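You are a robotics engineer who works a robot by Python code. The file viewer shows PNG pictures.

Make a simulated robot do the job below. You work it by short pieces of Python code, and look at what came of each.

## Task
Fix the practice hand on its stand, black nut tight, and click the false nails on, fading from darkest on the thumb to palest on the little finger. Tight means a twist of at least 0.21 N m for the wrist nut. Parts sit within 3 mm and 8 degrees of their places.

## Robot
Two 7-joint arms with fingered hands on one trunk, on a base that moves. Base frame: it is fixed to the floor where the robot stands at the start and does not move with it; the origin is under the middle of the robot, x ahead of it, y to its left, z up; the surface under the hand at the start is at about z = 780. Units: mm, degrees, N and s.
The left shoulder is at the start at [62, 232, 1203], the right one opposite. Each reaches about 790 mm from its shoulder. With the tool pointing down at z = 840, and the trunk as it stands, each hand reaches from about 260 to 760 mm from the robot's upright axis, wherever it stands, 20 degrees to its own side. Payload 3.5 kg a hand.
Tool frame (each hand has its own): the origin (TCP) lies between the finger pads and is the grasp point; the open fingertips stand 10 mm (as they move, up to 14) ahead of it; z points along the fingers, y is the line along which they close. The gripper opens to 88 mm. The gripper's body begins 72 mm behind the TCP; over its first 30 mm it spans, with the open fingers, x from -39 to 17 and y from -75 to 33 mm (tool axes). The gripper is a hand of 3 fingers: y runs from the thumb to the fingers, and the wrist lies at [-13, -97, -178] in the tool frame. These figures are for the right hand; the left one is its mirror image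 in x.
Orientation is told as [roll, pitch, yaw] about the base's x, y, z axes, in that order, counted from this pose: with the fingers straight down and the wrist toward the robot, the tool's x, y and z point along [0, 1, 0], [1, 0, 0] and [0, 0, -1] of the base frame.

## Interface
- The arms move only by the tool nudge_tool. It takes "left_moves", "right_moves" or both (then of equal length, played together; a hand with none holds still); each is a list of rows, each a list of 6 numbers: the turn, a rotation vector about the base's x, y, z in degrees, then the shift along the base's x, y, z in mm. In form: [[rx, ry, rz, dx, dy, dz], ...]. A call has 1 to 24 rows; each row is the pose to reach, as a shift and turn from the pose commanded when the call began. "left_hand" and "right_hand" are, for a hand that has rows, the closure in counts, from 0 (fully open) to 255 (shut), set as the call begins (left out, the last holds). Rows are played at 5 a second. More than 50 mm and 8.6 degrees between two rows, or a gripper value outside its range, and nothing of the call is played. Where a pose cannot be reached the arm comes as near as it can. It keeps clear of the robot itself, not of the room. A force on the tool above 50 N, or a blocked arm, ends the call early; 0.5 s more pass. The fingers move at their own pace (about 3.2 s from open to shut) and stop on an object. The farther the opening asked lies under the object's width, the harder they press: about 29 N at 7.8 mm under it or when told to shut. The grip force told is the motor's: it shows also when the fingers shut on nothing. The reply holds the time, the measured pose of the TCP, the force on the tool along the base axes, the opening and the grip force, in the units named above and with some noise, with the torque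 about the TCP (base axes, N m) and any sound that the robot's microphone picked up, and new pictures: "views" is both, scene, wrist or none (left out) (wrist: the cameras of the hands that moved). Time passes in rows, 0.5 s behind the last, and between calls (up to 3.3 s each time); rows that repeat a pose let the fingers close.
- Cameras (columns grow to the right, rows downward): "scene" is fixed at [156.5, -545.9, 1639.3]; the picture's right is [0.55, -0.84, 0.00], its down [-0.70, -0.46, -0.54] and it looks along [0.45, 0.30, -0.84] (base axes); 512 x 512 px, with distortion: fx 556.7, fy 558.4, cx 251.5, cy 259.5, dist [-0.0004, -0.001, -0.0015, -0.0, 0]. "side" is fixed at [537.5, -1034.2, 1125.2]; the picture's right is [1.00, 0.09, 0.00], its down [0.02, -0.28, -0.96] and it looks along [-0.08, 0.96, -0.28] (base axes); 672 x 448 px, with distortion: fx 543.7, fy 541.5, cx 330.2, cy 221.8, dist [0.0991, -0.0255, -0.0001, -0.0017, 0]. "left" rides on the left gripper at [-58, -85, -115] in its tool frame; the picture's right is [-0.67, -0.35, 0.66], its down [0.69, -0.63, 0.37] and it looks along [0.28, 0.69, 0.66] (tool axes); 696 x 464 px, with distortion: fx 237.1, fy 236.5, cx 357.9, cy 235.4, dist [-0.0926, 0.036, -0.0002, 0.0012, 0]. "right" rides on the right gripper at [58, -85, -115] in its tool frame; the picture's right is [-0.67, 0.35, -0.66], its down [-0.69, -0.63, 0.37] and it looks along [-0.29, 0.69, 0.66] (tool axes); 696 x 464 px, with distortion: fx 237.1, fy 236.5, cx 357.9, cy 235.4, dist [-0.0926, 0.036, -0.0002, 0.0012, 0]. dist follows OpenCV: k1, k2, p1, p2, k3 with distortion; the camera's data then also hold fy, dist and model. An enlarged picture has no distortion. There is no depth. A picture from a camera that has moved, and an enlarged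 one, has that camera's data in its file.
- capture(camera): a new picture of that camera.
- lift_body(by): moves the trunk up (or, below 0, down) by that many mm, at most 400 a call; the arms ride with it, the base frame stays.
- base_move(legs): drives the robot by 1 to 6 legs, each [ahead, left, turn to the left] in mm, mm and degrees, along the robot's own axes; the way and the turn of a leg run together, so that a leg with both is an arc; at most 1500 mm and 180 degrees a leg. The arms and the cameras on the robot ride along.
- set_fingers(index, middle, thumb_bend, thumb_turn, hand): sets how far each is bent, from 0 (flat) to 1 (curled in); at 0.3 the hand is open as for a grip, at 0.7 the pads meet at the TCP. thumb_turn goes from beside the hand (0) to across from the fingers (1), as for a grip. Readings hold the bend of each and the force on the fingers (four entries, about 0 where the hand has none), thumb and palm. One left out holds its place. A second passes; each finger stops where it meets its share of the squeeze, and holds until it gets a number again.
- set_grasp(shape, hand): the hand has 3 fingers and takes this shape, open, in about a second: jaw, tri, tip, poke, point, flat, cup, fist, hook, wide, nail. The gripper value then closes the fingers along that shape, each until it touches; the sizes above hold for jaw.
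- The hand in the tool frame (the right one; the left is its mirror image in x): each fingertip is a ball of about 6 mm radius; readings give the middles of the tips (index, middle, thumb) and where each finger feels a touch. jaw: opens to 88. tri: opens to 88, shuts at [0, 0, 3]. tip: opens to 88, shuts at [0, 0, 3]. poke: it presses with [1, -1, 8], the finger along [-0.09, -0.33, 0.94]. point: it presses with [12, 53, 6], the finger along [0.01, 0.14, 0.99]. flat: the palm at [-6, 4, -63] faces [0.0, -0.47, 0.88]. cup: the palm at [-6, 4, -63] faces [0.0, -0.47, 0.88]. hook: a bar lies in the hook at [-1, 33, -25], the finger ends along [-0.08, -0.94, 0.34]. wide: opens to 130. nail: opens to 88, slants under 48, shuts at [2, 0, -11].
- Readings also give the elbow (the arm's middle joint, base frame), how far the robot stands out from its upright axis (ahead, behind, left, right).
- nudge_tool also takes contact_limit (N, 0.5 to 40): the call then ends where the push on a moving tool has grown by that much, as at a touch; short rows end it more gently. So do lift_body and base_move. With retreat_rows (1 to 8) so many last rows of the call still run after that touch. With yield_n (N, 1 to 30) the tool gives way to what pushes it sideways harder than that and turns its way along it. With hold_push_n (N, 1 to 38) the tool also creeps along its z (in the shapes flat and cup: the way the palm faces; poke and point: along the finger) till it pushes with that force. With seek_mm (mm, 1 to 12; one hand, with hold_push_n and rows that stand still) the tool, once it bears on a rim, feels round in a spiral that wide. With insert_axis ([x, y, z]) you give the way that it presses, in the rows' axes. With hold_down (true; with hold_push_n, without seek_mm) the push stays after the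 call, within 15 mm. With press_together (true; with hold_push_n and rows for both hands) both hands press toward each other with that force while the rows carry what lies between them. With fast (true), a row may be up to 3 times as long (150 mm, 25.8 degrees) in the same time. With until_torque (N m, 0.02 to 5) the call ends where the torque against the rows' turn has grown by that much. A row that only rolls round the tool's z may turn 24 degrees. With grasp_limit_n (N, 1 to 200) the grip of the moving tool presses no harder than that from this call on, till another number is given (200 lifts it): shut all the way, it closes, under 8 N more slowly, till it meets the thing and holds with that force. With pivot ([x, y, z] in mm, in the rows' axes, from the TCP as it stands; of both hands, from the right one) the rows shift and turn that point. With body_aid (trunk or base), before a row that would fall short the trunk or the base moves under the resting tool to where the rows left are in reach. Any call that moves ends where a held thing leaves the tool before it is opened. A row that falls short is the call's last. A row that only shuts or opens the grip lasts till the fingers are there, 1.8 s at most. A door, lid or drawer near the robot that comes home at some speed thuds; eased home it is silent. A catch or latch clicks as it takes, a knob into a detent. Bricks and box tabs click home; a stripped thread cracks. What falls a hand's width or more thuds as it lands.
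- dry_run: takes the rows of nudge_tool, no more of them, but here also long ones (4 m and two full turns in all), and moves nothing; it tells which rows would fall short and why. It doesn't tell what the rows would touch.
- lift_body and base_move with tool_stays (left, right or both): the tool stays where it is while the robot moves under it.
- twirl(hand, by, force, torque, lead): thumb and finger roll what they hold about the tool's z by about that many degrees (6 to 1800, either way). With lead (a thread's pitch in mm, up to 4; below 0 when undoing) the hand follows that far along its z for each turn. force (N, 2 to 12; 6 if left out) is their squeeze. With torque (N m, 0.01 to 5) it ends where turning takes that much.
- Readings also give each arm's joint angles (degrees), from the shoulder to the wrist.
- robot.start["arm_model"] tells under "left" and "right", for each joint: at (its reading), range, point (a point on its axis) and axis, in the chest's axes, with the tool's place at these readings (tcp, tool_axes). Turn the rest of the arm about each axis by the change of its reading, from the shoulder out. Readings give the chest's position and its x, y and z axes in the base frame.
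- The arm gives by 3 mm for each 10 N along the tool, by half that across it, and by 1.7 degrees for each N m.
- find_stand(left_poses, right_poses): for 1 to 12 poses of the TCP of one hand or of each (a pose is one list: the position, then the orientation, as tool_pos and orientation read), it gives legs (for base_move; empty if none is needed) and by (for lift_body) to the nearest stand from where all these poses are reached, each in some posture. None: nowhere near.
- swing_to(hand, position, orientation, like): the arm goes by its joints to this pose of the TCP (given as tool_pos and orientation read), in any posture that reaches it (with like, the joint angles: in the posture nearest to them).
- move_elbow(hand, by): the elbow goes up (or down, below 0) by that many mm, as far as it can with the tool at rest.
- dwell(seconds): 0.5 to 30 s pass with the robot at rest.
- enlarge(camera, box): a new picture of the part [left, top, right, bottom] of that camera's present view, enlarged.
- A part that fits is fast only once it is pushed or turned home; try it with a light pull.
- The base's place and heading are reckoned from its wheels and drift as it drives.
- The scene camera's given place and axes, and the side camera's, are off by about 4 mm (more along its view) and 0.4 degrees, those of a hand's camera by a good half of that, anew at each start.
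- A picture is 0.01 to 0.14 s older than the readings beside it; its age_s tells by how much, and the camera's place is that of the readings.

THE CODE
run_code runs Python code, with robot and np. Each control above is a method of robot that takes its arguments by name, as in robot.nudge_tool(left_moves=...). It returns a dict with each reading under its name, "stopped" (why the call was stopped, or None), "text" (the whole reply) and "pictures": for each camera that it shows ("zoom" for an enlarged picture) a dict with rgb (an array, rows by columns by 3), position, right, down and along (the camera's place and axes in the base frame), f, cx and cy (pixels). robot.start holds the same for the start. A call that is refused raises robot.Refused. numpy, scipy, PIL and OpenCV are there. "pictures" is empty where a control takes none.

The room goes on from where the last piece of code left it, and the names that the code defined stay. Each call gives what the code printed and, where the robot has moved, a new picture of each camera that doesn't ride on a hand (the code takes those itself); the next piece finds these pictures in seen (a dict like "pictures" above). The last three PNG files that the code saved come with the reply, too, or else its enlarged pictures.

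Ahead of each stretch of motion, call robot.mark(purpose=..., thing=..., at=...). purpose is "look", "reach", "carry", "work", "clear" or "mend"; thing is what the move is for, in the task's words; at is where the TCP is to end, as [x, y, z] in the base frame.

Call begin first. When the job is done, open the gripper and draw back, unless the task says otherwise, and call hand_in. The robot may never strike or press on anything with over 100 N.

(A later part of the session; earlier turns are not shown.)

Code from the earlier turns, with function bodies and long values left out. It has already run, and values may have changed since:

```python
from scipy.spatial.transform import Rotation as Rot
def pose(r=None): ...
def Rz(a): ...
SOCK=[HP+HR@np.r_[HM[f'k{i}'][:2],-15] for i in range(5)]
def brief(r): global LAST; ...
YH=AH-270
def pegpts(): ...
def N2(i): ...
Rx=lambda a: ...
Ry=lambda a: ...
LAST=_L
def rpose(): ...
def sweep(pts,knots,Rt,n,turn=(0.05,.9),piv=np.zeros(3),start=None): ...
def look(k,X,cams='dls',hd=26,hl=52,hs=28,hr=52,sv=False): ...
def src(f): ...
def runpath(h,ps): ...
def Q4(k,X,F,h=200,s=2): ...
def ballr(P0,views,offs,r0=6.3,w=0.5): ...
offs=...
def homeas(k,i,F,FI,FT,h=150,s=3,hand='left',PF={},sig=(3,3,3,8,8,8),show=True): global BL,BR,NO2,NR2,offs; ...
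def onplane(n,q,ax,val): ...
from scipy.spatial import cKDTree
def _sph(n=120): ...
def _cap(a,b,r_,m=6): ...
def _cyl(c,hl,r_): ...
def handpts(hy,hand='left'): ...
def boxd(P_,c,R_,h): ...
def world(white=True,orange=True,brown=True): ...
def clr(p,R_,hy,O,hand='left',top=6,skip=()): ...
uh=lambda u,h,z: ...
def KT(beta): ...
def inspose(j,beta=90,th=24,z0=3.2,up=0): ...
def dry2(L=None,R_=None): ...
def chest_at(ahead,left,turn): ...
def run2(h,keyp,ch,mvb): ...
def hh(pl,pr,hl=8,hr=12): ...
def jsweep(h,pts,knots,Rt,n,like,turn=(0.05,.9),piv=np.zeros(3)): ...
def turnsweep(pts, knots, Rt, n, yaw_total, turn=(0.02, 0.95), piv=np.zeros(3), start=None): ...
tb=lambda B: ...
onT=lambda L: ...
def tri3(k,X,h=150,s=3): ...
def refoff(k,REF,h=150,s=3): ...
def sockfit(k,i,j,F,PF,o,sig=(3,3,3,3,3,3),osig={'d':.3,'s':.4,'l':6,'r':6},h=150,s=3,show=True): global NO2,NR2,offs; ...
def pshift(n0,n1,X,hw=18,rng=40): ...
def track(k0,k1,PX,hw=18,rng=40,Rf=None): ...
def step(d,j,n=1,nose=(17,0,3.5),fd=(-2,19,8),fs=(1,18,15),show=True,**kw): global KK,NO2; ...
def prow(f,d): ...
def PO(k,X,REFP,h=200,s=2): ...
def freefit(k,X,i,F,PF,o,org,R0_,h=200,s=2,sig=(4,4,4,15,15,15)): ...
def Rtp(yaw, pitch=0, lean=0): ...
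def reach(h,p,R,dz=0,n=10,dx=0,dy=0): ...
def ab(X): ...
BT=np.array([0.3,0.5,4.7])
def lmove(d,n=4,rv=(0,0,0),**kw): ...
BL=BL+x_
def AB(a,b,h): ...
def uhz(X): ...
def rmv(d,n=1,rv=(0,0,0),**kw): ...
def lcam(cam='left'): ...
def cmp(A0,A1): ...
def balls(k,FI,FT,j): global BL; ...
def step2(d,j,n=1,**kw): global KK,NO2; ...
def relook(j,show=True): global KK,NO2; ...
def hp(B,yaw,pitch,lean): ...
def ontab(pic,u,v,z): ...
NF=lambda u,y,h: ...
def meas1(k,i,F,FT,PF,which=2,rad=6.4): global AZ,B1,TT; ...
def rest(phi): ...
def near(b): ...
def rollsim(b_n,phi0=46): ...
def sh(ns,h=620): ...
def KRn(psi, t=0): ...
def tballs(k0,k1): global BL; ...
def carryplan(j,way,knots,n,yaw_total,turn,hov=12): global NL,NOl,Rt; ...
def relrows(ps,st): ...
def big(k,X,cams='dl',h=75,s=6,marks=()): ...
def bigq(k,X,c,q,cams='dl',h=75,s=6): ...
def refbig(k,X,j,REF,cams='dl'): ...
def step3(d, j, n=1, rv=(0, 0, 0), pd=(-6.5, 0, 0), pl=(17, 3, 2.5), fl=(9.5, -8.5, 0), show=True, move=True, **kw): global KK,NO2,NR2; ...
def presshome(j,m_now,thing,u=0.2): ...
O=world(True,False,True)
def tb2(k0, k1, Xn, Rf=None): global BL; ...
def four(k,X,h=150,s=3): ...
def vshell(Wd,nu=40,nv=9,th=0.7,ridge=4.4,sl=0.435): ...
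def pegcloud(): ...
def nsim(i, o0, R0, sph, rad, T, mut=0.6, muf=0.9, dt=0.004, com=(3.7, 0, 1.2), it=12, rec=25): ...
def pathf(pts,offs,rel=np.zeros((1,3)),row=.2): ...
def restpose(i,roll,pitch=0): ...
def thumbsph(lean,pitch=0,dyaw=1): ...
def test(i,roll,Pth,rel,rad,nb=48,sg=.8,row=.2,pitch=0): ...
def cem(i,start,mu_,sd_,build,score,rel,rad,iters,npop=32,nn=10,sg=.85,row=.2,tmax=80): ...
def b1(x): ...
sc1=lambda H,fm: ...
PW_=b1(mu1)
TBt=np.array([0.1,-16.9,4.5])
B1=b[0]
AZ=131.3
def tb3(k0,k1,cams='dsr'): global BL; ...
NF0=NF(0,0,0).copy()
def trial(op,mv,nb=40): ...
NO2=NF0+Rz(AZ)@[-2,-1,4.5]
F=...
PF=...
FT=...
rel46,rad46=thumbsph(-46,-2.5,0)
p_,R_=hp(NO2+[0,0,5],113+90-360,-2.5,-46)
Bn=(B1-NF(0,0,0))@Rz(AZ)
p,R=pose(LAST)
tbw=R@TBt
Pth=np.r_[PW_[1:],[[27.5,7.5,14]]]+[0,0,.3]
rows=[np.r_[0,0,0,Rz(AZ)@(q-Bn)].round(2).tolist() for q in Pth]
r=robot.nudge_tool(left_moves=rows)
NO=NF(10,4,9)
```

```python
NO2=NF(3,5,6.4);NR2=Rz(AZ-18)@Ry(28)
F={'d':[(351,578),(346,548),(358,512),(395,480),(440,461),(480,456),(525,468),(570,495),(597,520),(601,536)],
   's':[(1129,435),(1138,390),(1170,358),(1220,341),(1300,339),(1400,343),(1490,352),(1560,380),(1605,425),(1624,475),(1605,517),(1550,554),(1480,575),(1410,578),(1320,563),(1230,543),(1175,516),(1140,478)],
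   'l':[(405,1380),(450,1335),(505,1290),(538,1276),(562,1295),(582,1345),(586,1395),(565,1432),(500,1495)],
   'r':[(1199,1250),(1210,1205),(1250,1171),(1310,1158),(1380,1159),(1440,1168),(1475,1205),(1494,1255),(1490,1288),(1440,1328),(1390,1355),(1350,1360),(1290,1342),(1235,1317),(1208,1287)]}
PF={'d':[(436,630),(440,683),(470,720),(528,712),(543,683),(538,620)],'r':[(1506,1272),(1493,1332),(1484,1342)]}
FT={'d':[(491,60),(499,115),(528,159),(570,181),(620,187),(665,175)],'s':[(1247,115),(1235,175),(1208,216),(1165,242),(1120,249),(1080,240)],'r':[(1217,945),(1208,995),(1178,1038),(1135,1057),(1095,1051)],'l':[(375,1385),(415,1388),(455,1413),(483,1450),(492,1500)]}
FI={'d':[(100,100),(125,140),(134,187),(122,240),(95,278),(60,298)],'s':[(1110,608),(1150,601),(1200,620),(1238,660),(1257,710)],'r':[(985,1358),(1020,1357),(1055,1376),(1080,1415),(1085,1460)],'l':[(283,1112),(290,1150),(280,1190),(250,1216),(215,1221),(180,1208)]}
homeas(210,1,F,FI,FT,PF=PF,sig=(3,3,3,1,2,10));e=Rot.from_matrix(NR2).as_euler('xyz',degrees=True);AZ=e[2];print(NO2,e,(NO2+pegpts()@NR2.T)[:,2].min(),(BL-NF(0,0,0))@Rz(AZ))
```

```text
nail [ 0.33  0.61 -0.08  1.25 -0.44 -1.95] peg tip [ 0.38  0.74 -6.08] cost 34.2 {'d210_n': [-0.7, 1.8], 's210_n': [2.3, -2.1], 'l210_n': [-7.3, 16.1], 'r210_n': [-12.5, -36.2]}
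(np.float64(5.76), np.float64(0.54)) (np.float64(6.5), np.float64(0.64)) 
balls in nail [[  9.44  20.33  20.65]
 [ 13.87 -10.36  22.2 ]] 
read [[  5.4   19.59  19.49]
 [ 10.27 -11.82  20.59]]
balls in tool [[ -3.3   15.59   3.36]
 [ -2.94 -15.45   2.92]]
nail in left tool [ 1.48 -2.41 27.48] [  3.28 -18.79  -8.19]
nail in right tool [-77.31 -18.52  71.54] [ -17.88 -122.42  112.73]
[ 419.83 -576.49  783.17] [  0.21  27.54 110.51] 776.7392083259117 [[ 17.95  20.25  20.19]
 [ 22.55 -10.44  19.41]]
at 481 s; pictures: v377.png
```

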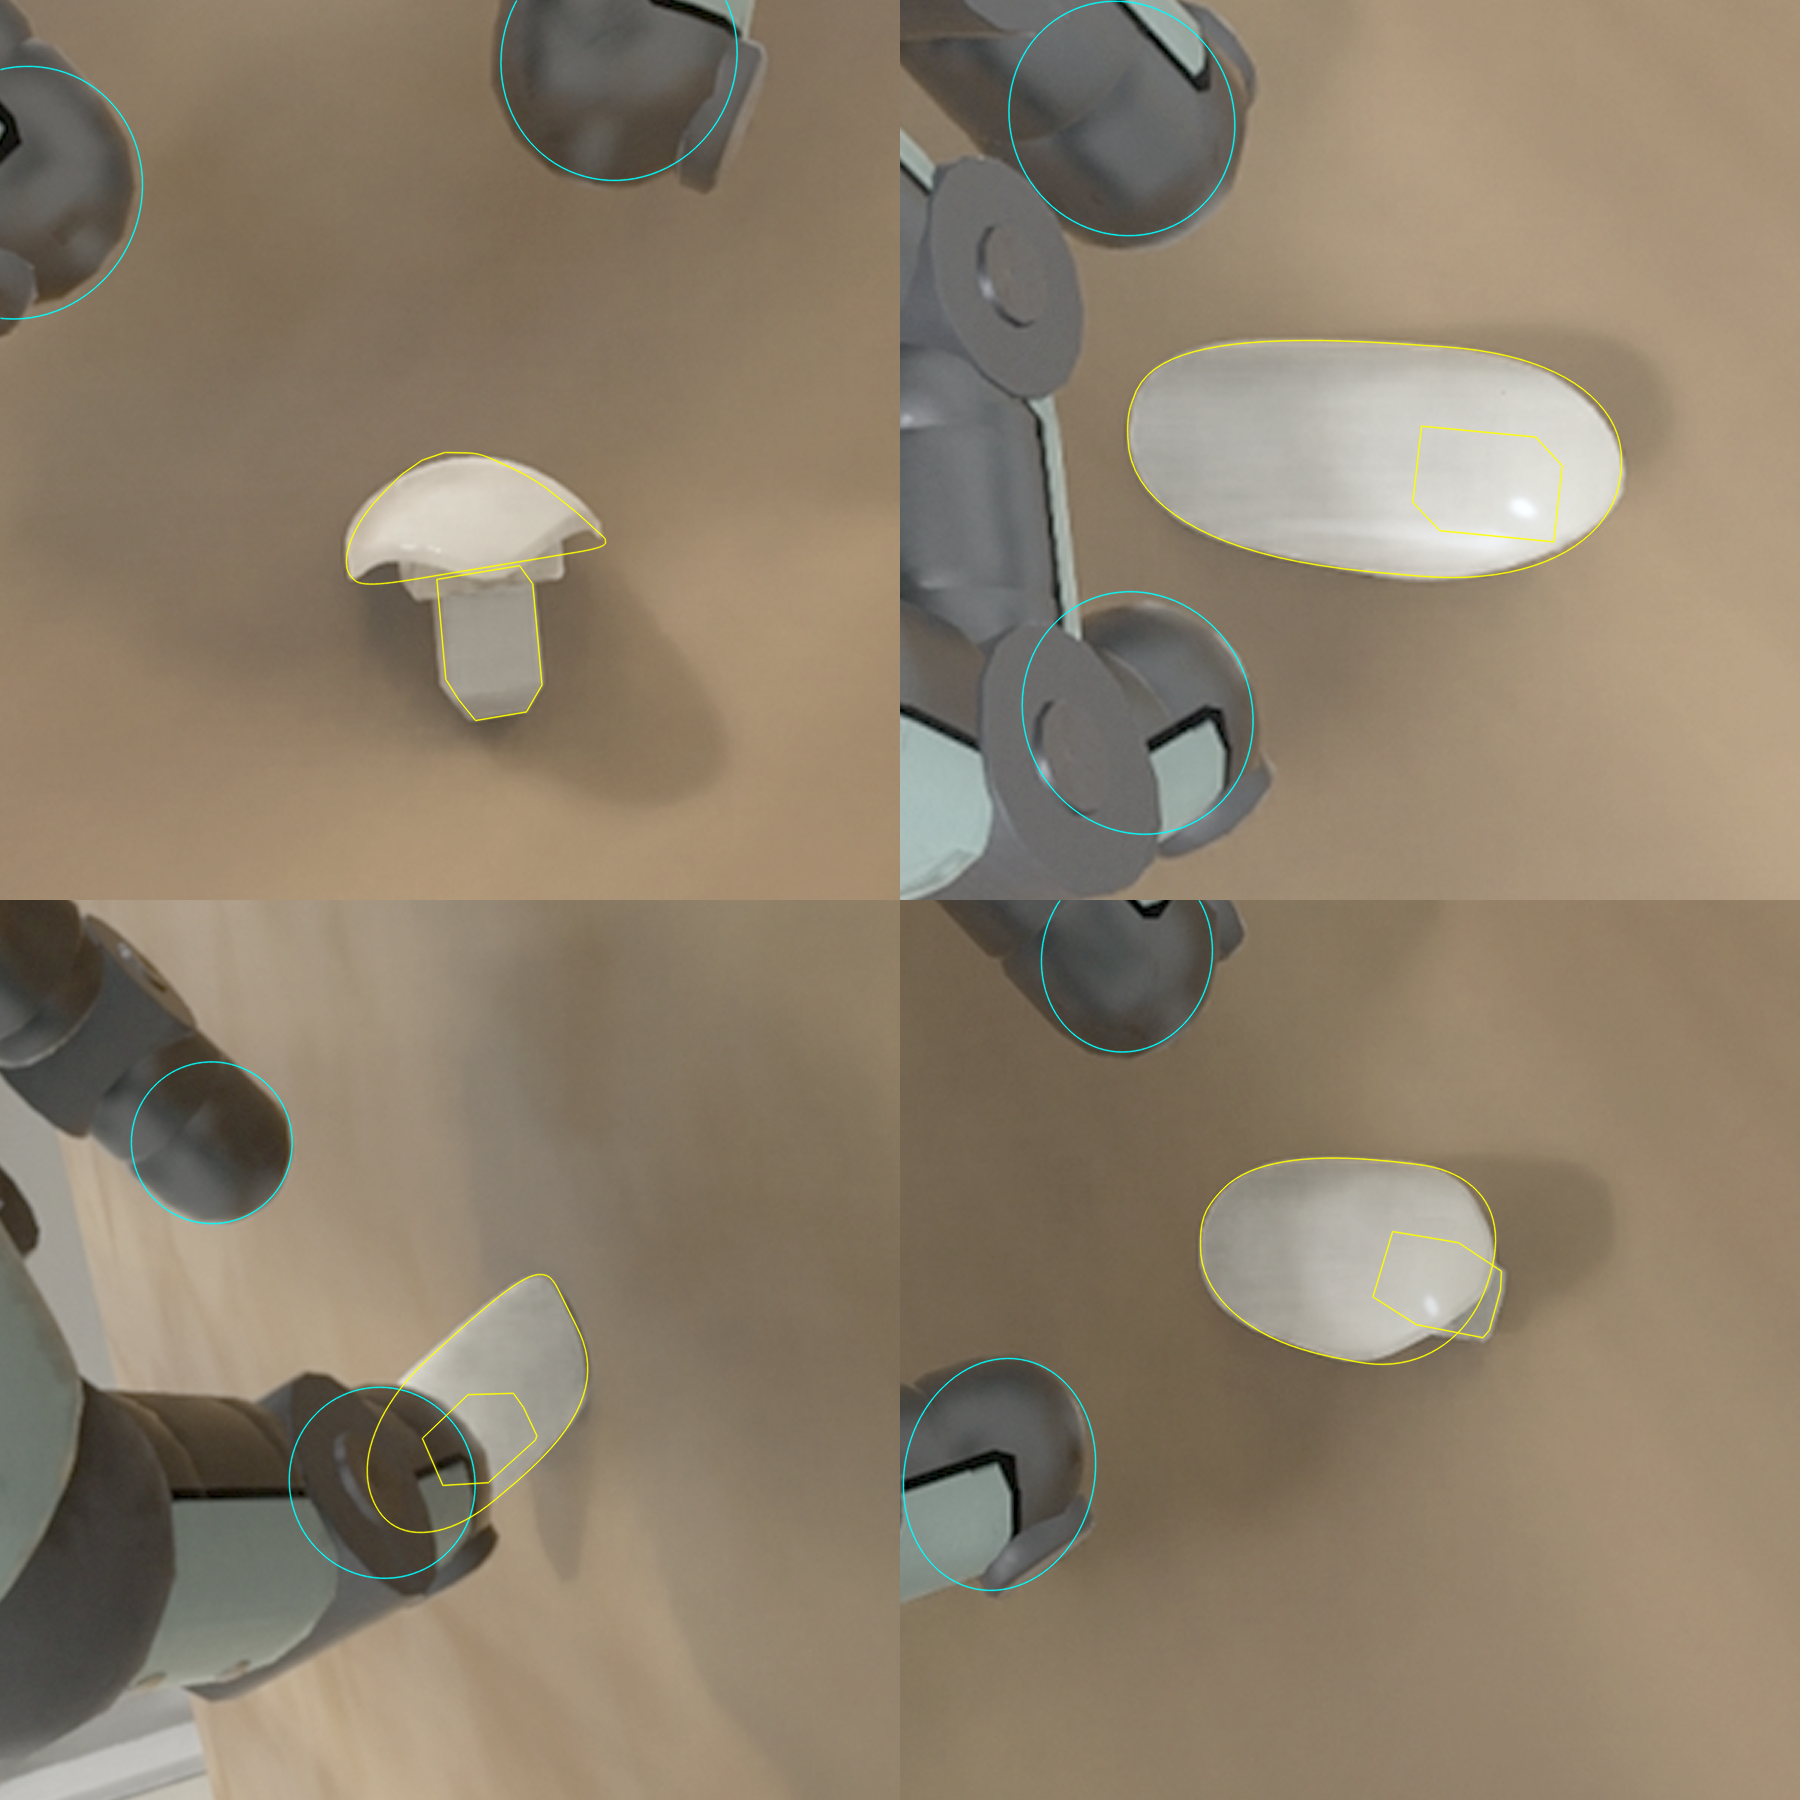

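```python
for nm,F_,r0,b0 in (('i',FI,5.75,BL[0]),('t',FT,6.4,BL[1])):
    for cams in ('dsrl','dsr','ds'):
        b=ballr(b0,Q4(210,NO,{c:F_[c] for c in cams},150,3),offs,r0,0.02);print(nm,cams,b[1:],(b[0]-b0)@Rz(AZ),(b[0]-b0)@pose()[1])
for ln in (-46,-50,-54):
    p_,R_=hp(NF(0,0,8.5),AZ+90-360,-2.5,ln);print(ln,reach('left',p_,R_)[:1],clr(p_,R_,13,O,top=7))
    p_,R_=hp(SOCK[4]+[0,0,6],YH,-2.5,ln+28);print(reach('left',p_,R_))
print(O['table'][0][2]+O['table'][2][2])
```

```text
i dsrl (np.float64(5.79), np.float64(0.55)) [0.   0.03 0.01] [ 0.    0.03 -0.01]
i dsr (np.float64(5.79), np.float64(0.49)) [-0.22  0.17  0.44] [ 0.44  0.22 -0.16]
i ds (np.float64(5.62), np.float64(0.14)) [-0.54  0.1   0.42] [0.66 0.2  0.09]
t dsrl (np.float64(6.68), np.float64(0.53)) [ 0.12 -0.12  0.16] [ 0.05 -0.13 -0.19]
t dsr (np.float64(6.48), np.float64(0.36)) [-0.07  0.17  0.26] [ 0.22  0.19 -0.14]
t ds (np.float64(6.52), np.float64(0.25)) [-0.06  0.21  0.27] [ 0.21  0.23 -0.16]
-46 ['q[76, 5, -119, 49, 11, 41, -13] mg28 el[393, -234, 1116] wr[473, -425, 917]'] [(-1.5, 'tnail', 'table'), (0.3, 't0', 'table'), (1.0, 'inail', 'table'), (1.6, 'i0', 'table'), (7.2, 'ij', 'table'), (9.0, 'tj', 'table'), (9.2, 'i1', 'table')]
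['q[88, 69, -133, 105, 28, 18, 5] mg14 el[405, 51, 1269] wr[485, -75, 1023]', 'q[9, 37, -6, 104, 101, -92, -55] mg40 el[232, 57, 984] wr[485, -75, 1023]', 'q[84, 71, -128, 105, -157, -17, -155] mg7 el[398, 63, 1260] wr[485, -75, 1023]', 'q[43, 75, -71, 106, 121, -32, -78] mg38 el[337, 123, 1170] wr[485, -75, 1023]']
-50 ['q[74, 6, -116, 50, 11, 40, -19] mg29 el[394, -224, 1106] wr[470, -417, 908]'] [(-1.2, 'tnail', 'table'), (0.3, 't0', 'table'), (1.2, 'inail', 'table'), (1.6, 'i0', 'table'), (6.4, 'ij', 'table'), (8.1, 'tj', 'table'), (8.4, 'i1', 'table')]
['q[83, 72, -127, 107, 31, 14, -1] mg20 el[394, 70, 1258] wr[473, -71, 1020]', 'q[11, 54, -22, 107, 101, -65, -63] mg37 el[253, 113, 1043] wr[473, -71, 1020]', 'q[20, -12, 40, 107, 140, 158, -7] mg6 el[216, -175, 944] wr[473, -71, 1020]', 'q[9, 7, 19, 106, 95, -127, -55] mg30 el[200, -70, 931] wr[473, -71, 1020]', 'q[59, 77, -94, 108, -52, 17, 72] mg36 el[357, 112, 1208] wr[473, -71, 1020]', 'q[52, 77, -85, 108, 127, -21, -90] mg36 el[347, 120, 1194] wr[473, -71, 1020]']
-54 ['q[71, 8, -113, 51, 12, 40, -25] mg31 el[392, -214, 1096] wr[466, -409, 898]'] [(-1.0, 'tnail', 'table'), (0.2, 't0', 'table'), (1.4, 'inail', 'table'), (1.6, 'i0', 'table'), (5.7, 'ij', 'table'), (7.2, 'tj', 'table'), (7.6, 'i1', 'table')]
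['q[76, 75, -118, 109, 33, 10, -7] mg29 el[380, 88, 1243] wr[462, -68, 1015]', 'q[86, 71, -133, 109, -111, -18, 155] mg14 el[398, 63, 1263] wr[461, -68, 1015]', 'q[11, 59, -28, 108, -108, 53, 83] mg36 el[257, 128, 1065] wr[462, -68, 1015]', 'q[17, 66, -38, 109, 102, -44, -71] mg35 el[276, 137, 1096] wr[461, -68, 1015]', 'q[14, -7, 33, 109, 163, 141, 11] mg1 el[197, -142, 932] wr[462, -68, 1015]', 'q[6, 11, 15, 108, 94, -115, -61] mg34 el[187, -44, 932] wr[461, -68, 1015]', 'q[71, 76, -112, 110, -163, -9, -163] mg1 el[373, 97, 1234] wr[462, -67, 1015]']
778.0
at 481 s; pictures: none, as the robot has not moved
```

```python
TT=776.8;NR2=Rz(AZ)@Ry(27.8);p,R=pose(LAST);err=BL.mean(0)-(p+R@BT)
Rk=Rtp(AZ+90.7-360,-3.0,-50)
ps=sweep([NF(9,0.5,14.5)-err,NF(0,0,10.2)-err],[0,.55,1],Rk,6,turn=(0,.7),piv=BT,start=(p,R))
nn=NO2+N2(1)@NR2.T
print([cKDTree(nn).query(np.concatenate(list(handpts(15.3).values()))@R_.T+p_+err)[0].min().round(1) for p_,R_ in ps],runpath('left',ps),dry2(ps))
robot.mark(purpose='mend',thing='palest false nail',at=ps[-1][0].round(1).tolist())
r=robot.nudge_tool(left_moves=relrows(ps,(p,R)));brief(r)
NO=NF(1,0,8);look(211,NO,'dlsr',hd=30,hs=28,hl=70,hr=50);four(211,NO)
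```

```text
[np.float64(12.7), np.float64(10.5), np.float64(8.3), np.float64(5.5), np.float64(3.8), np.float64(3.5)] err 0 minmg 30 endmg 30 zw 911 q [  73.    7. -113.   50.    8.   39.  -16.] elb [ 394. -221. 1104.] wr [ 470. -419.  911.] every row is in reach
t: 482.3 | tool_pos: [418.3, -576.4, 792.0] | orientation: [49.6, -3.0, -158.7] | wrist_force: [0.5, 0.6, -0.3] | ft_torque: [0.0, 0.0, 0.01] | finger_gap: 17.4 | gripper_force: 0.1 | finger forces: [0.0, 0.1, 0.0, 0.0, 0.0, 0.0] | fingertips: [[-0.2, 15.5, 3.3], [7.1, -3.0, -39.5], [-0.3, -16.3, 3.2]] | joint angles: [74.8, 6.9, -116.5, 51.7, 13.4, 38.8, -19.2]
at 482 s; pictures: scene, side, v378.png
```

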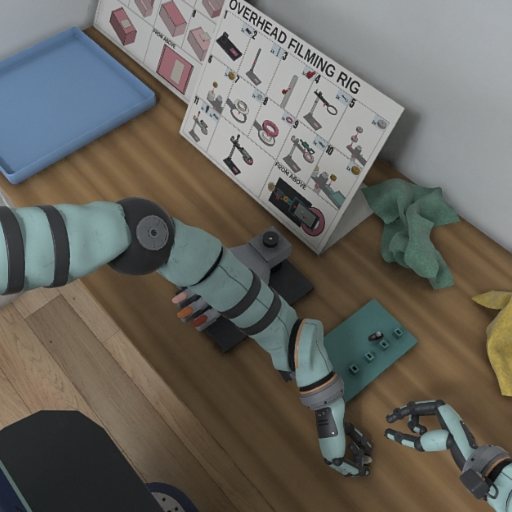

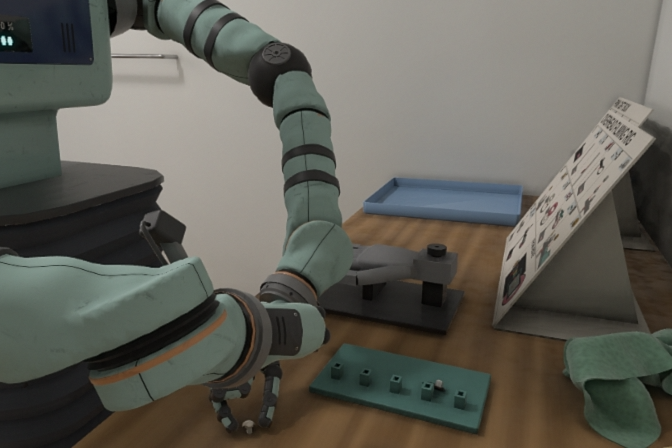

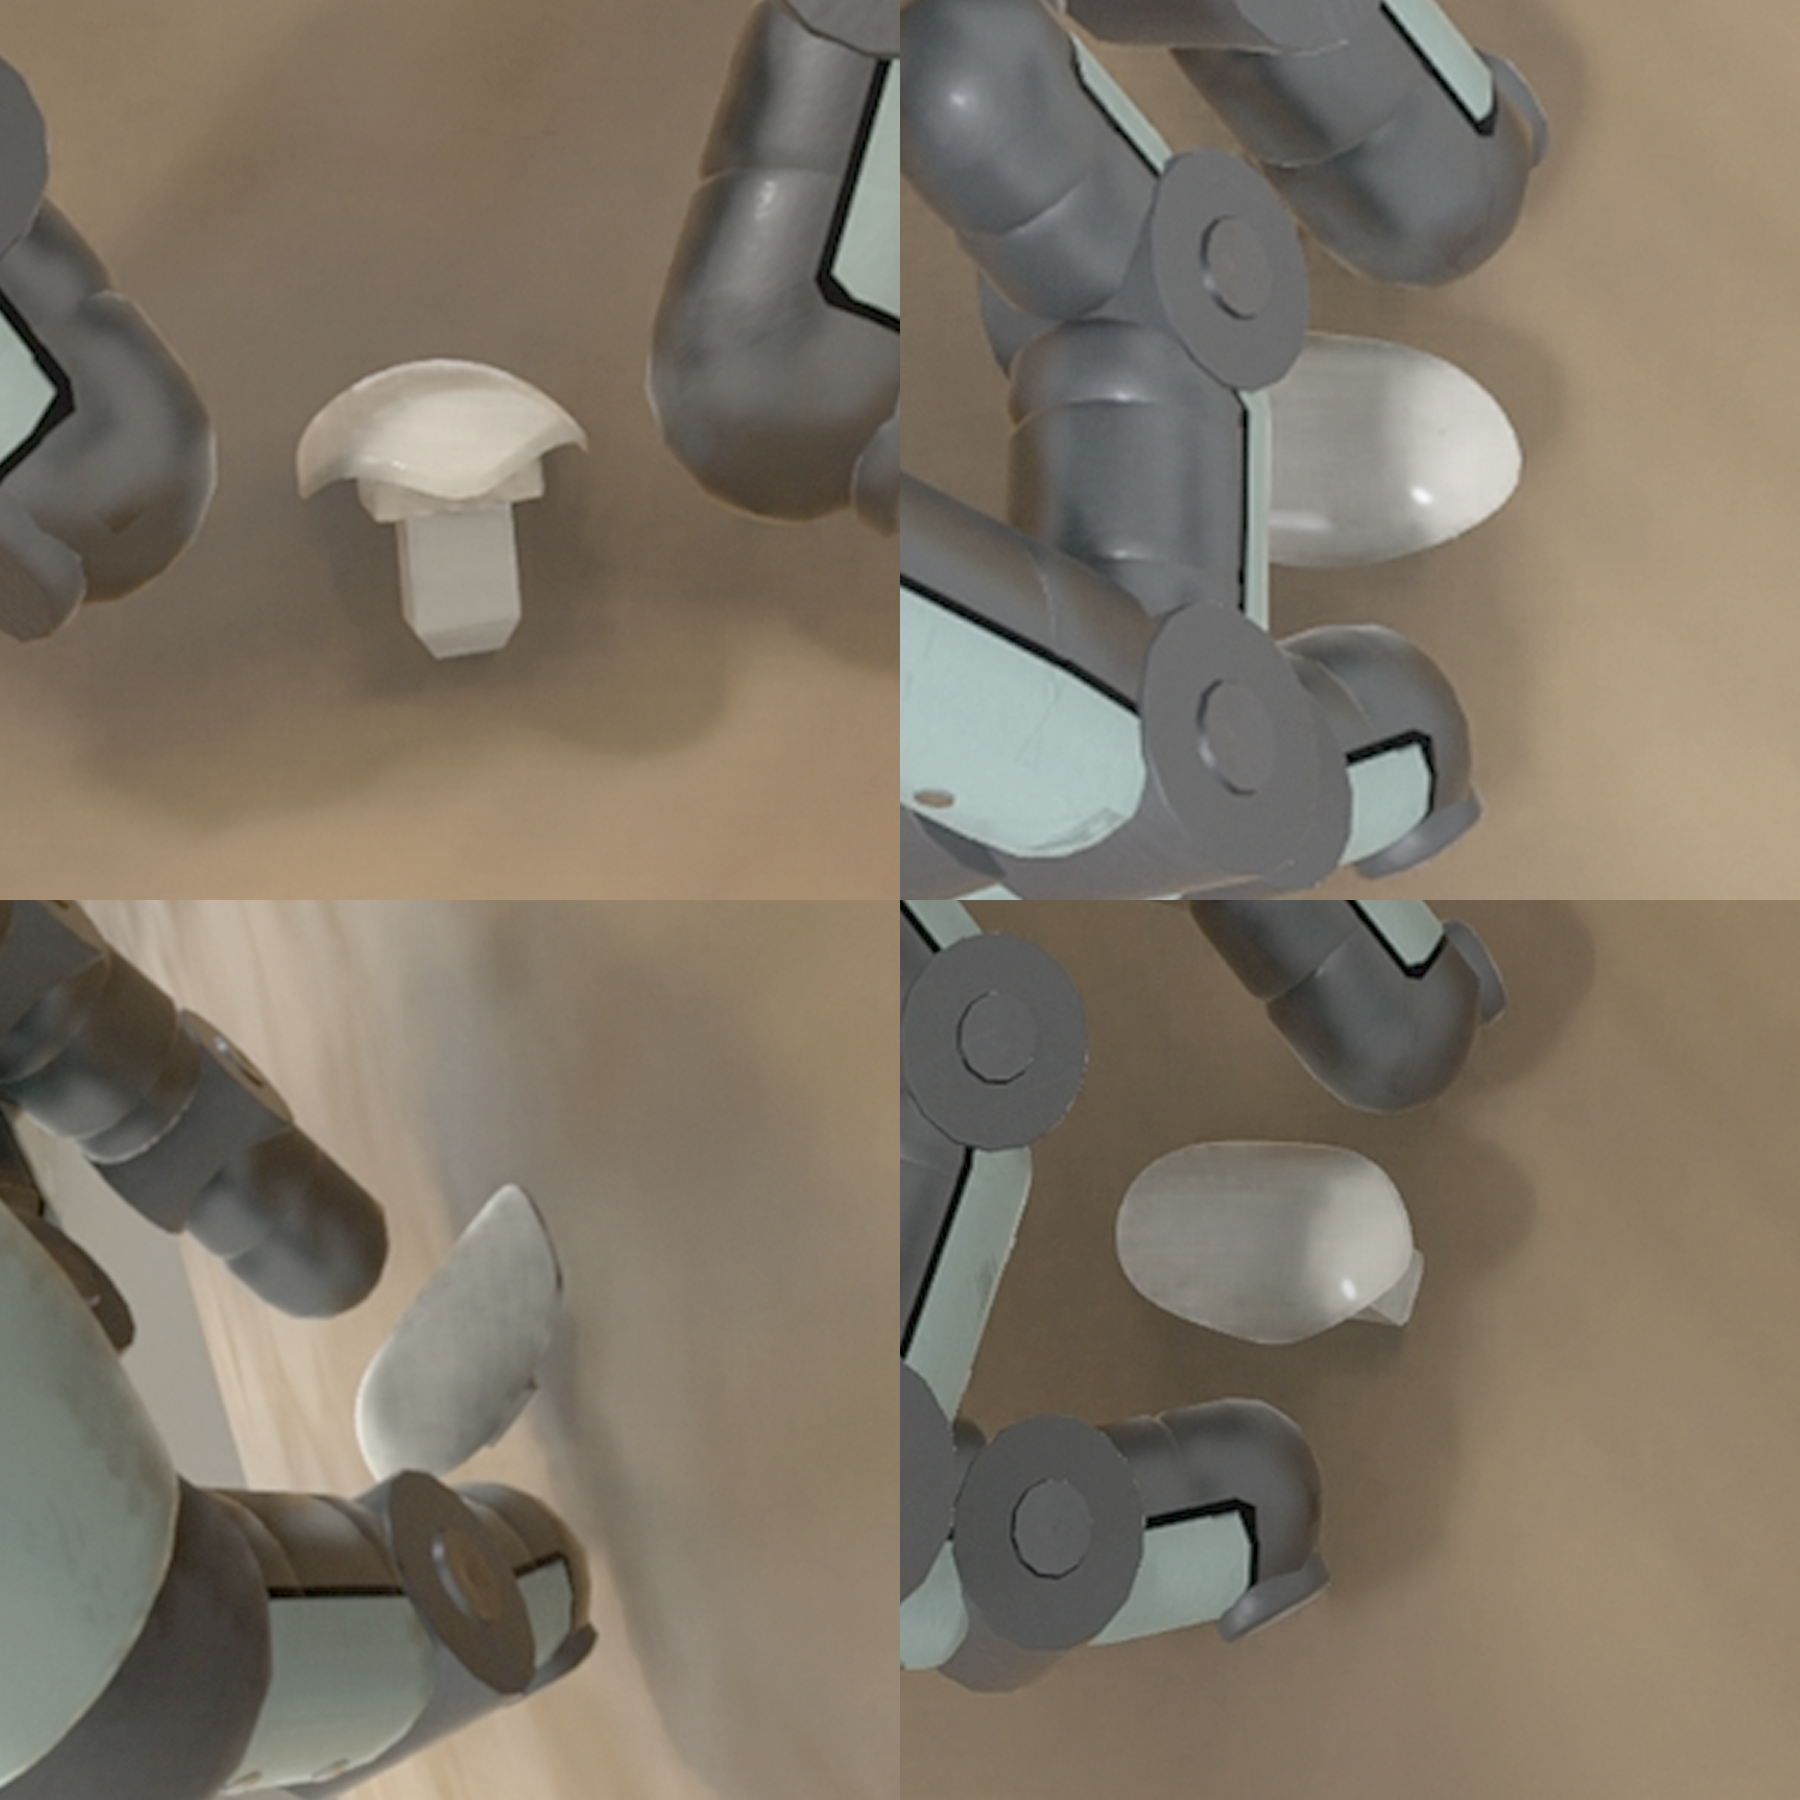

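```python
F={'d':[(303,497),(297,462),(311,422),(353,385),(404,364),(449,358),(500,372),(551,402),(582,431),(587,449)],
   's':[(1310,333),(1385,341),(1455,368),(1502,413),(1522,463),(1503,505),(1448,542),(1378,563),(1308,566)],
   'l':[(512,1184),(485,1205),(450,1255),(410,1320),(370,1380),(356,1420),(365,1460),(535,1215),(555,1265),(556,1310),(535,1375),(490,1435),(450,1465)],
   'r':[(1116,1234),(1127,1189),(1167,1155),(1227,1142),(1297,1143),(1357,1152),(1392,1189),(1411,1239),(1407,1272),(1357,1312),(1307,1339),(1267,1344),(1207,1326),(1152,1301),(1125,1271)]}
PF={'d':[(400,560),(404,617),(438,659),(504,649),(521,616),(516,545)],'r':[(1423,1256),(1410,1316),(1401,1326)]}
FT={'d':[(648,370),(659,430),(695,487),(745,514),(795,522),(840,511)],'s':[(1529,160),(1519,215),(1490,257),(1450,283),(1410,286),(1370,273)],'r':[(1479,1005),(1468,1052),(1437,1097),(1395,1114),(1355,1107)]}
FI={'d':[(200,400),(216,450),(208,510),(178,565),(140,595),(105,602)],'s':[(1330,628),(1375,625),(1420,650),(1455,695),(1470,745)],'r':[(1225,1400),(1262,1402),(1295,1425),(1318,1468),(1322,1510)],'l':[(380,1210),(388,1248),(378,1288),(347,1313),(312,1318),(277,1305)]}
homeas(211,1,F,FI,FT,PF=PF,sig=(.3,.3,.3,.3,.3,.5));print((BL-NF(0,0,0))@Rz(AZ))
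```

```text
nail [-0.05  0.08 -0.01  0.11 -0.11  0.25] peg tip [-0.04  0.09 -6.01] cost 39.0 {'d211_n': [-0.1, 1.5], 's211_n': [2.2, -1.4], 'l211_n': [-8.3, 14.1], 'r211_n': [-12.5, -36.5]}
(np.float64(5.72), np.float64(0.57)) (np.float64(6.36), np.float64(0.43)) 
balls in nail [[ -2.02  15.91   3.98]
 [ -1.74 -14.97   3.38]] 
read [[ -5.19  16.03   3.79]
 [ -4.12 -15.73   2.54]]
balls in tool [[ -2.67  15.29   4.43]
 [ -1.81 -15.58   4.04]]
nail in left tool [-5.34 -0.82  6.93] [ -2.   -22.05  -2.14]
nail in right tool [-77.49 -18.43  71.4 ] [ -18.32 -122.49  112.68]
[[  0.01  15.89  10.91]
 [  0.07 -14.98  10.14]]
at 482 s; pictures: v379.png
```

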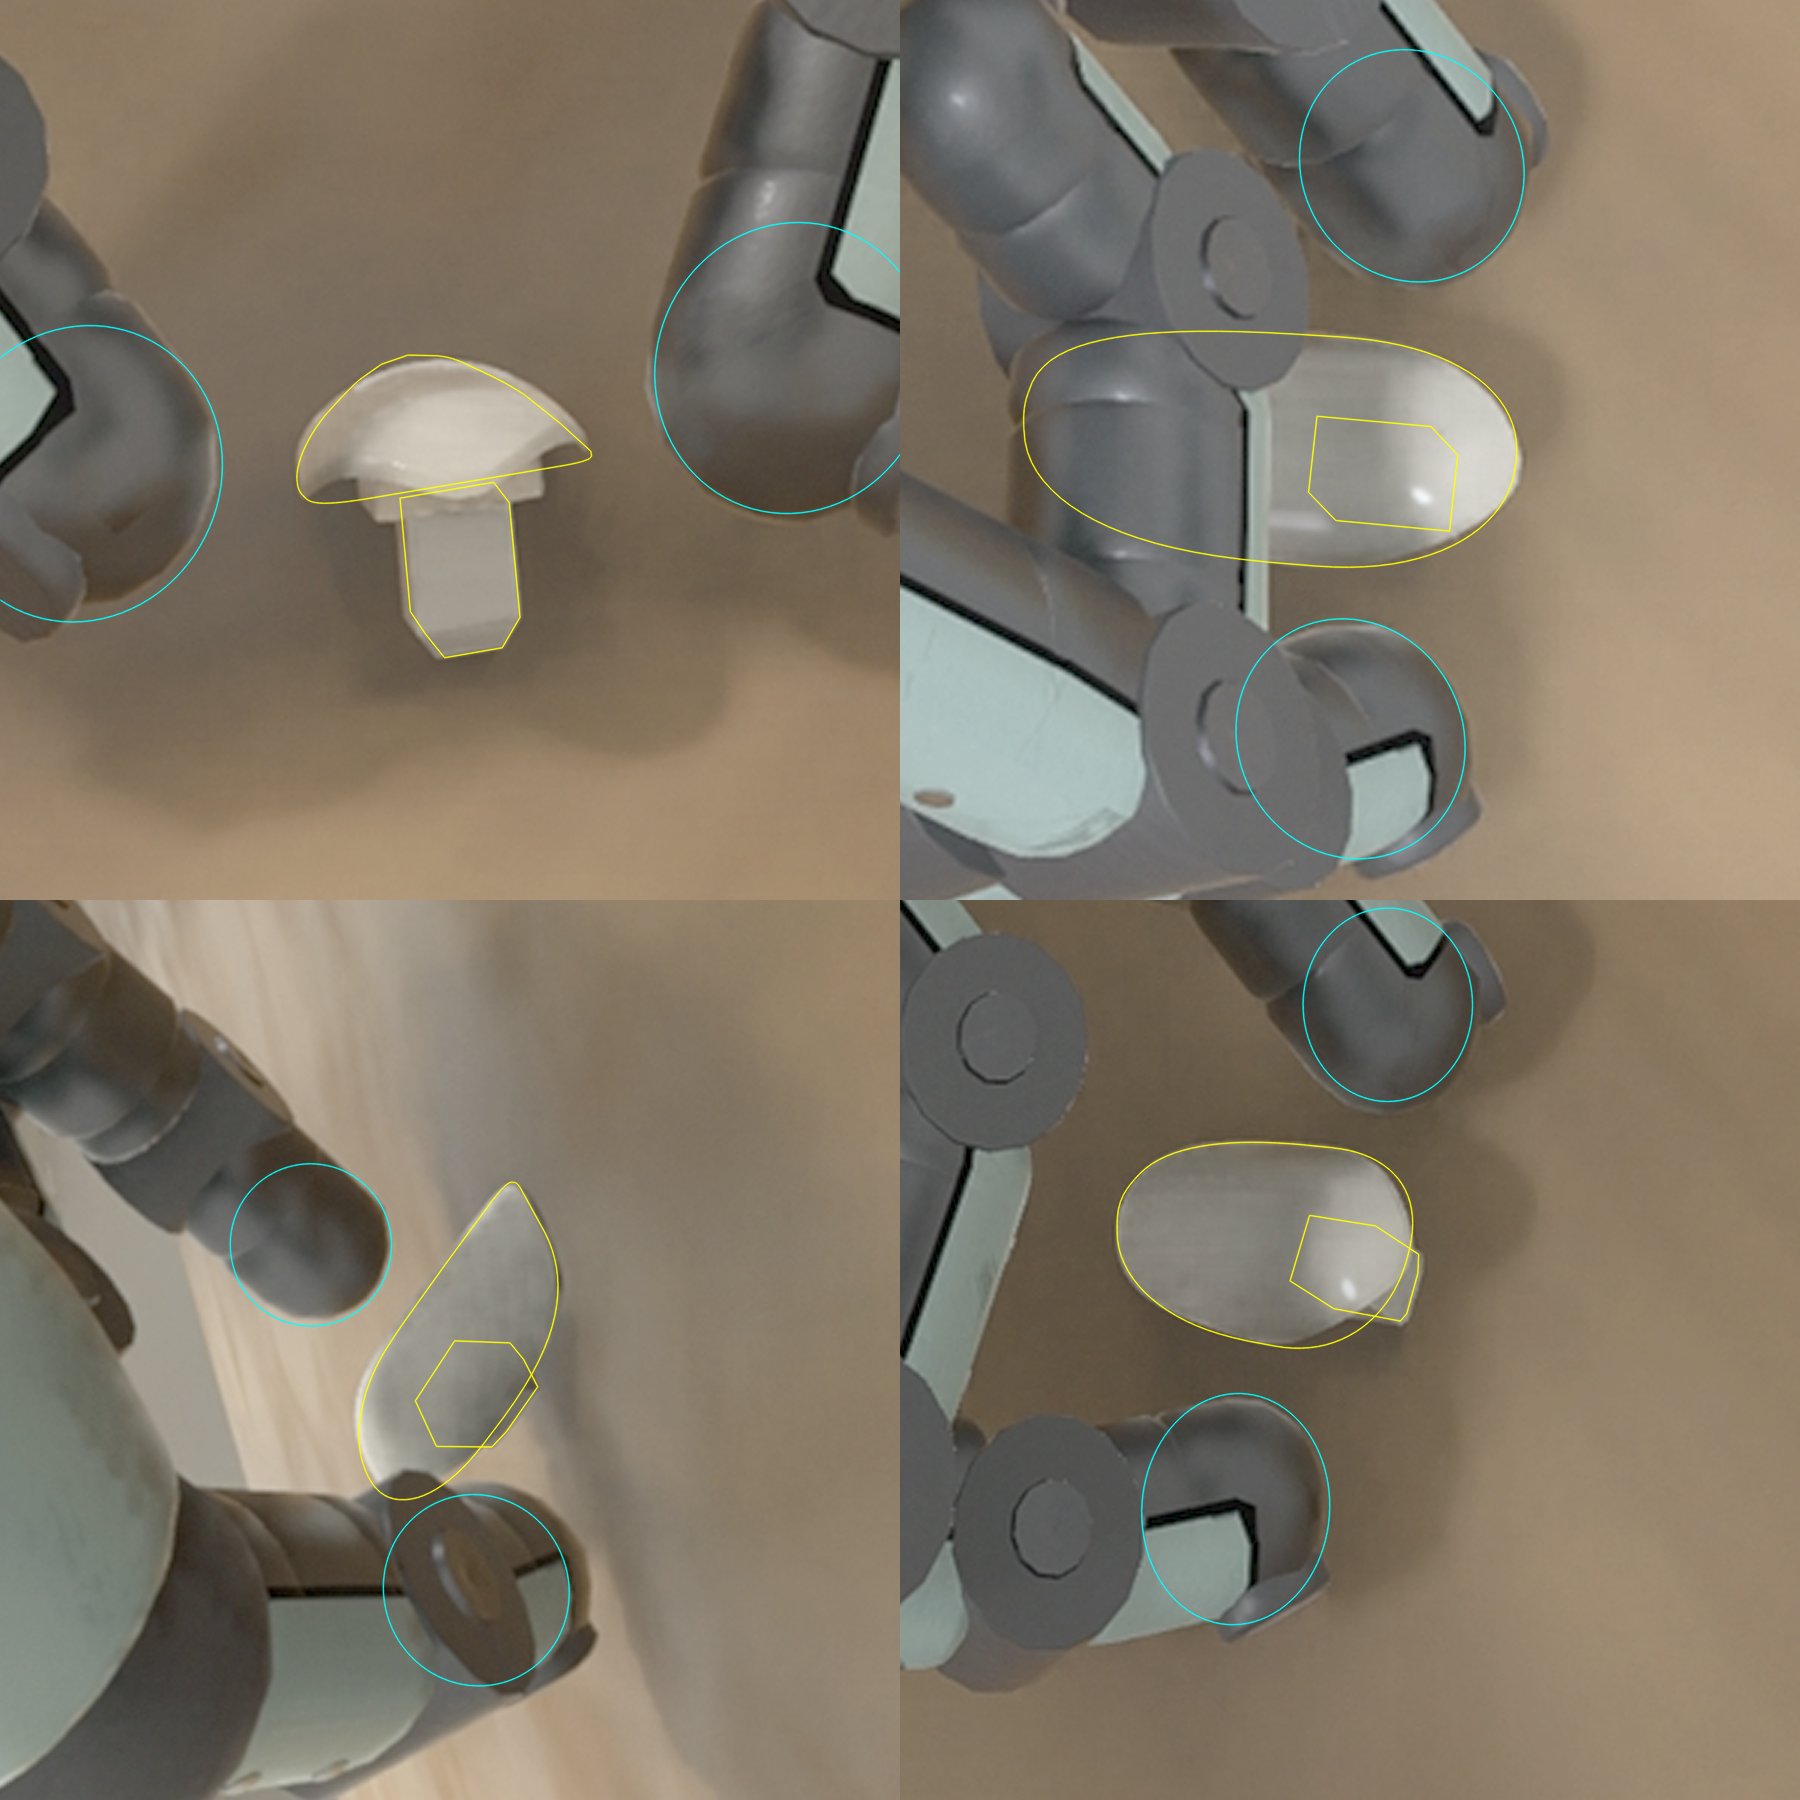

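```python
r=lmove(Rz(AZ)@np.array([-0.25,-0.25,-1.45]),2,NR2@np.array([-0.6,0,0]),left_hand=213);
look(212,NO,'dlsr',hd=30,hs=28,hl=70,hr=50);four(212,NO);tb3(211,212,'ds')
```

```text
t: 483.2 | tool_pos: [420.8, -576.8, 790.5] | orientation: [50.0, -2.5, -158.7] | wrist_force: [-0.6, -0.6, 0.3] | ft_torque: [0.02, 0.01, 0.01] | finger_gap: 15.1 | gripper_force: 0.1 | finger forces: [0.1, 0.0, 0.0, 0.0, 0.0, 0.1] | fingertips: [[0.5, 13.0, 3.4], [7.1, -3.0, -39.5], [-0.4, -12.6, 2.2]] | joint angles: [74.5, 6.8, -116.4, 51.4, 13.3, 38.4, -19.5]
[('d', [20.8, 13.9], 0.98), ('s', [5.2, -10.6], 0.97)] shift [-0.92 -2.4  -1.93] res 0.64
[('d', [-25.2, 16.5], 0.98), ('s', [1.8, 22.5], 0.97)] shift [-0.86  3.39 -1.2 ] res 1.19
nail [[ -1.94  13.51   1.84]
 [ -1.93 -11.58   1.92]] 
NF [[ -0.9   13.49   8.98]
 [ -0.78 -11.59   8.94]]
at 483 s; pictures: scene, side, v380.png
```

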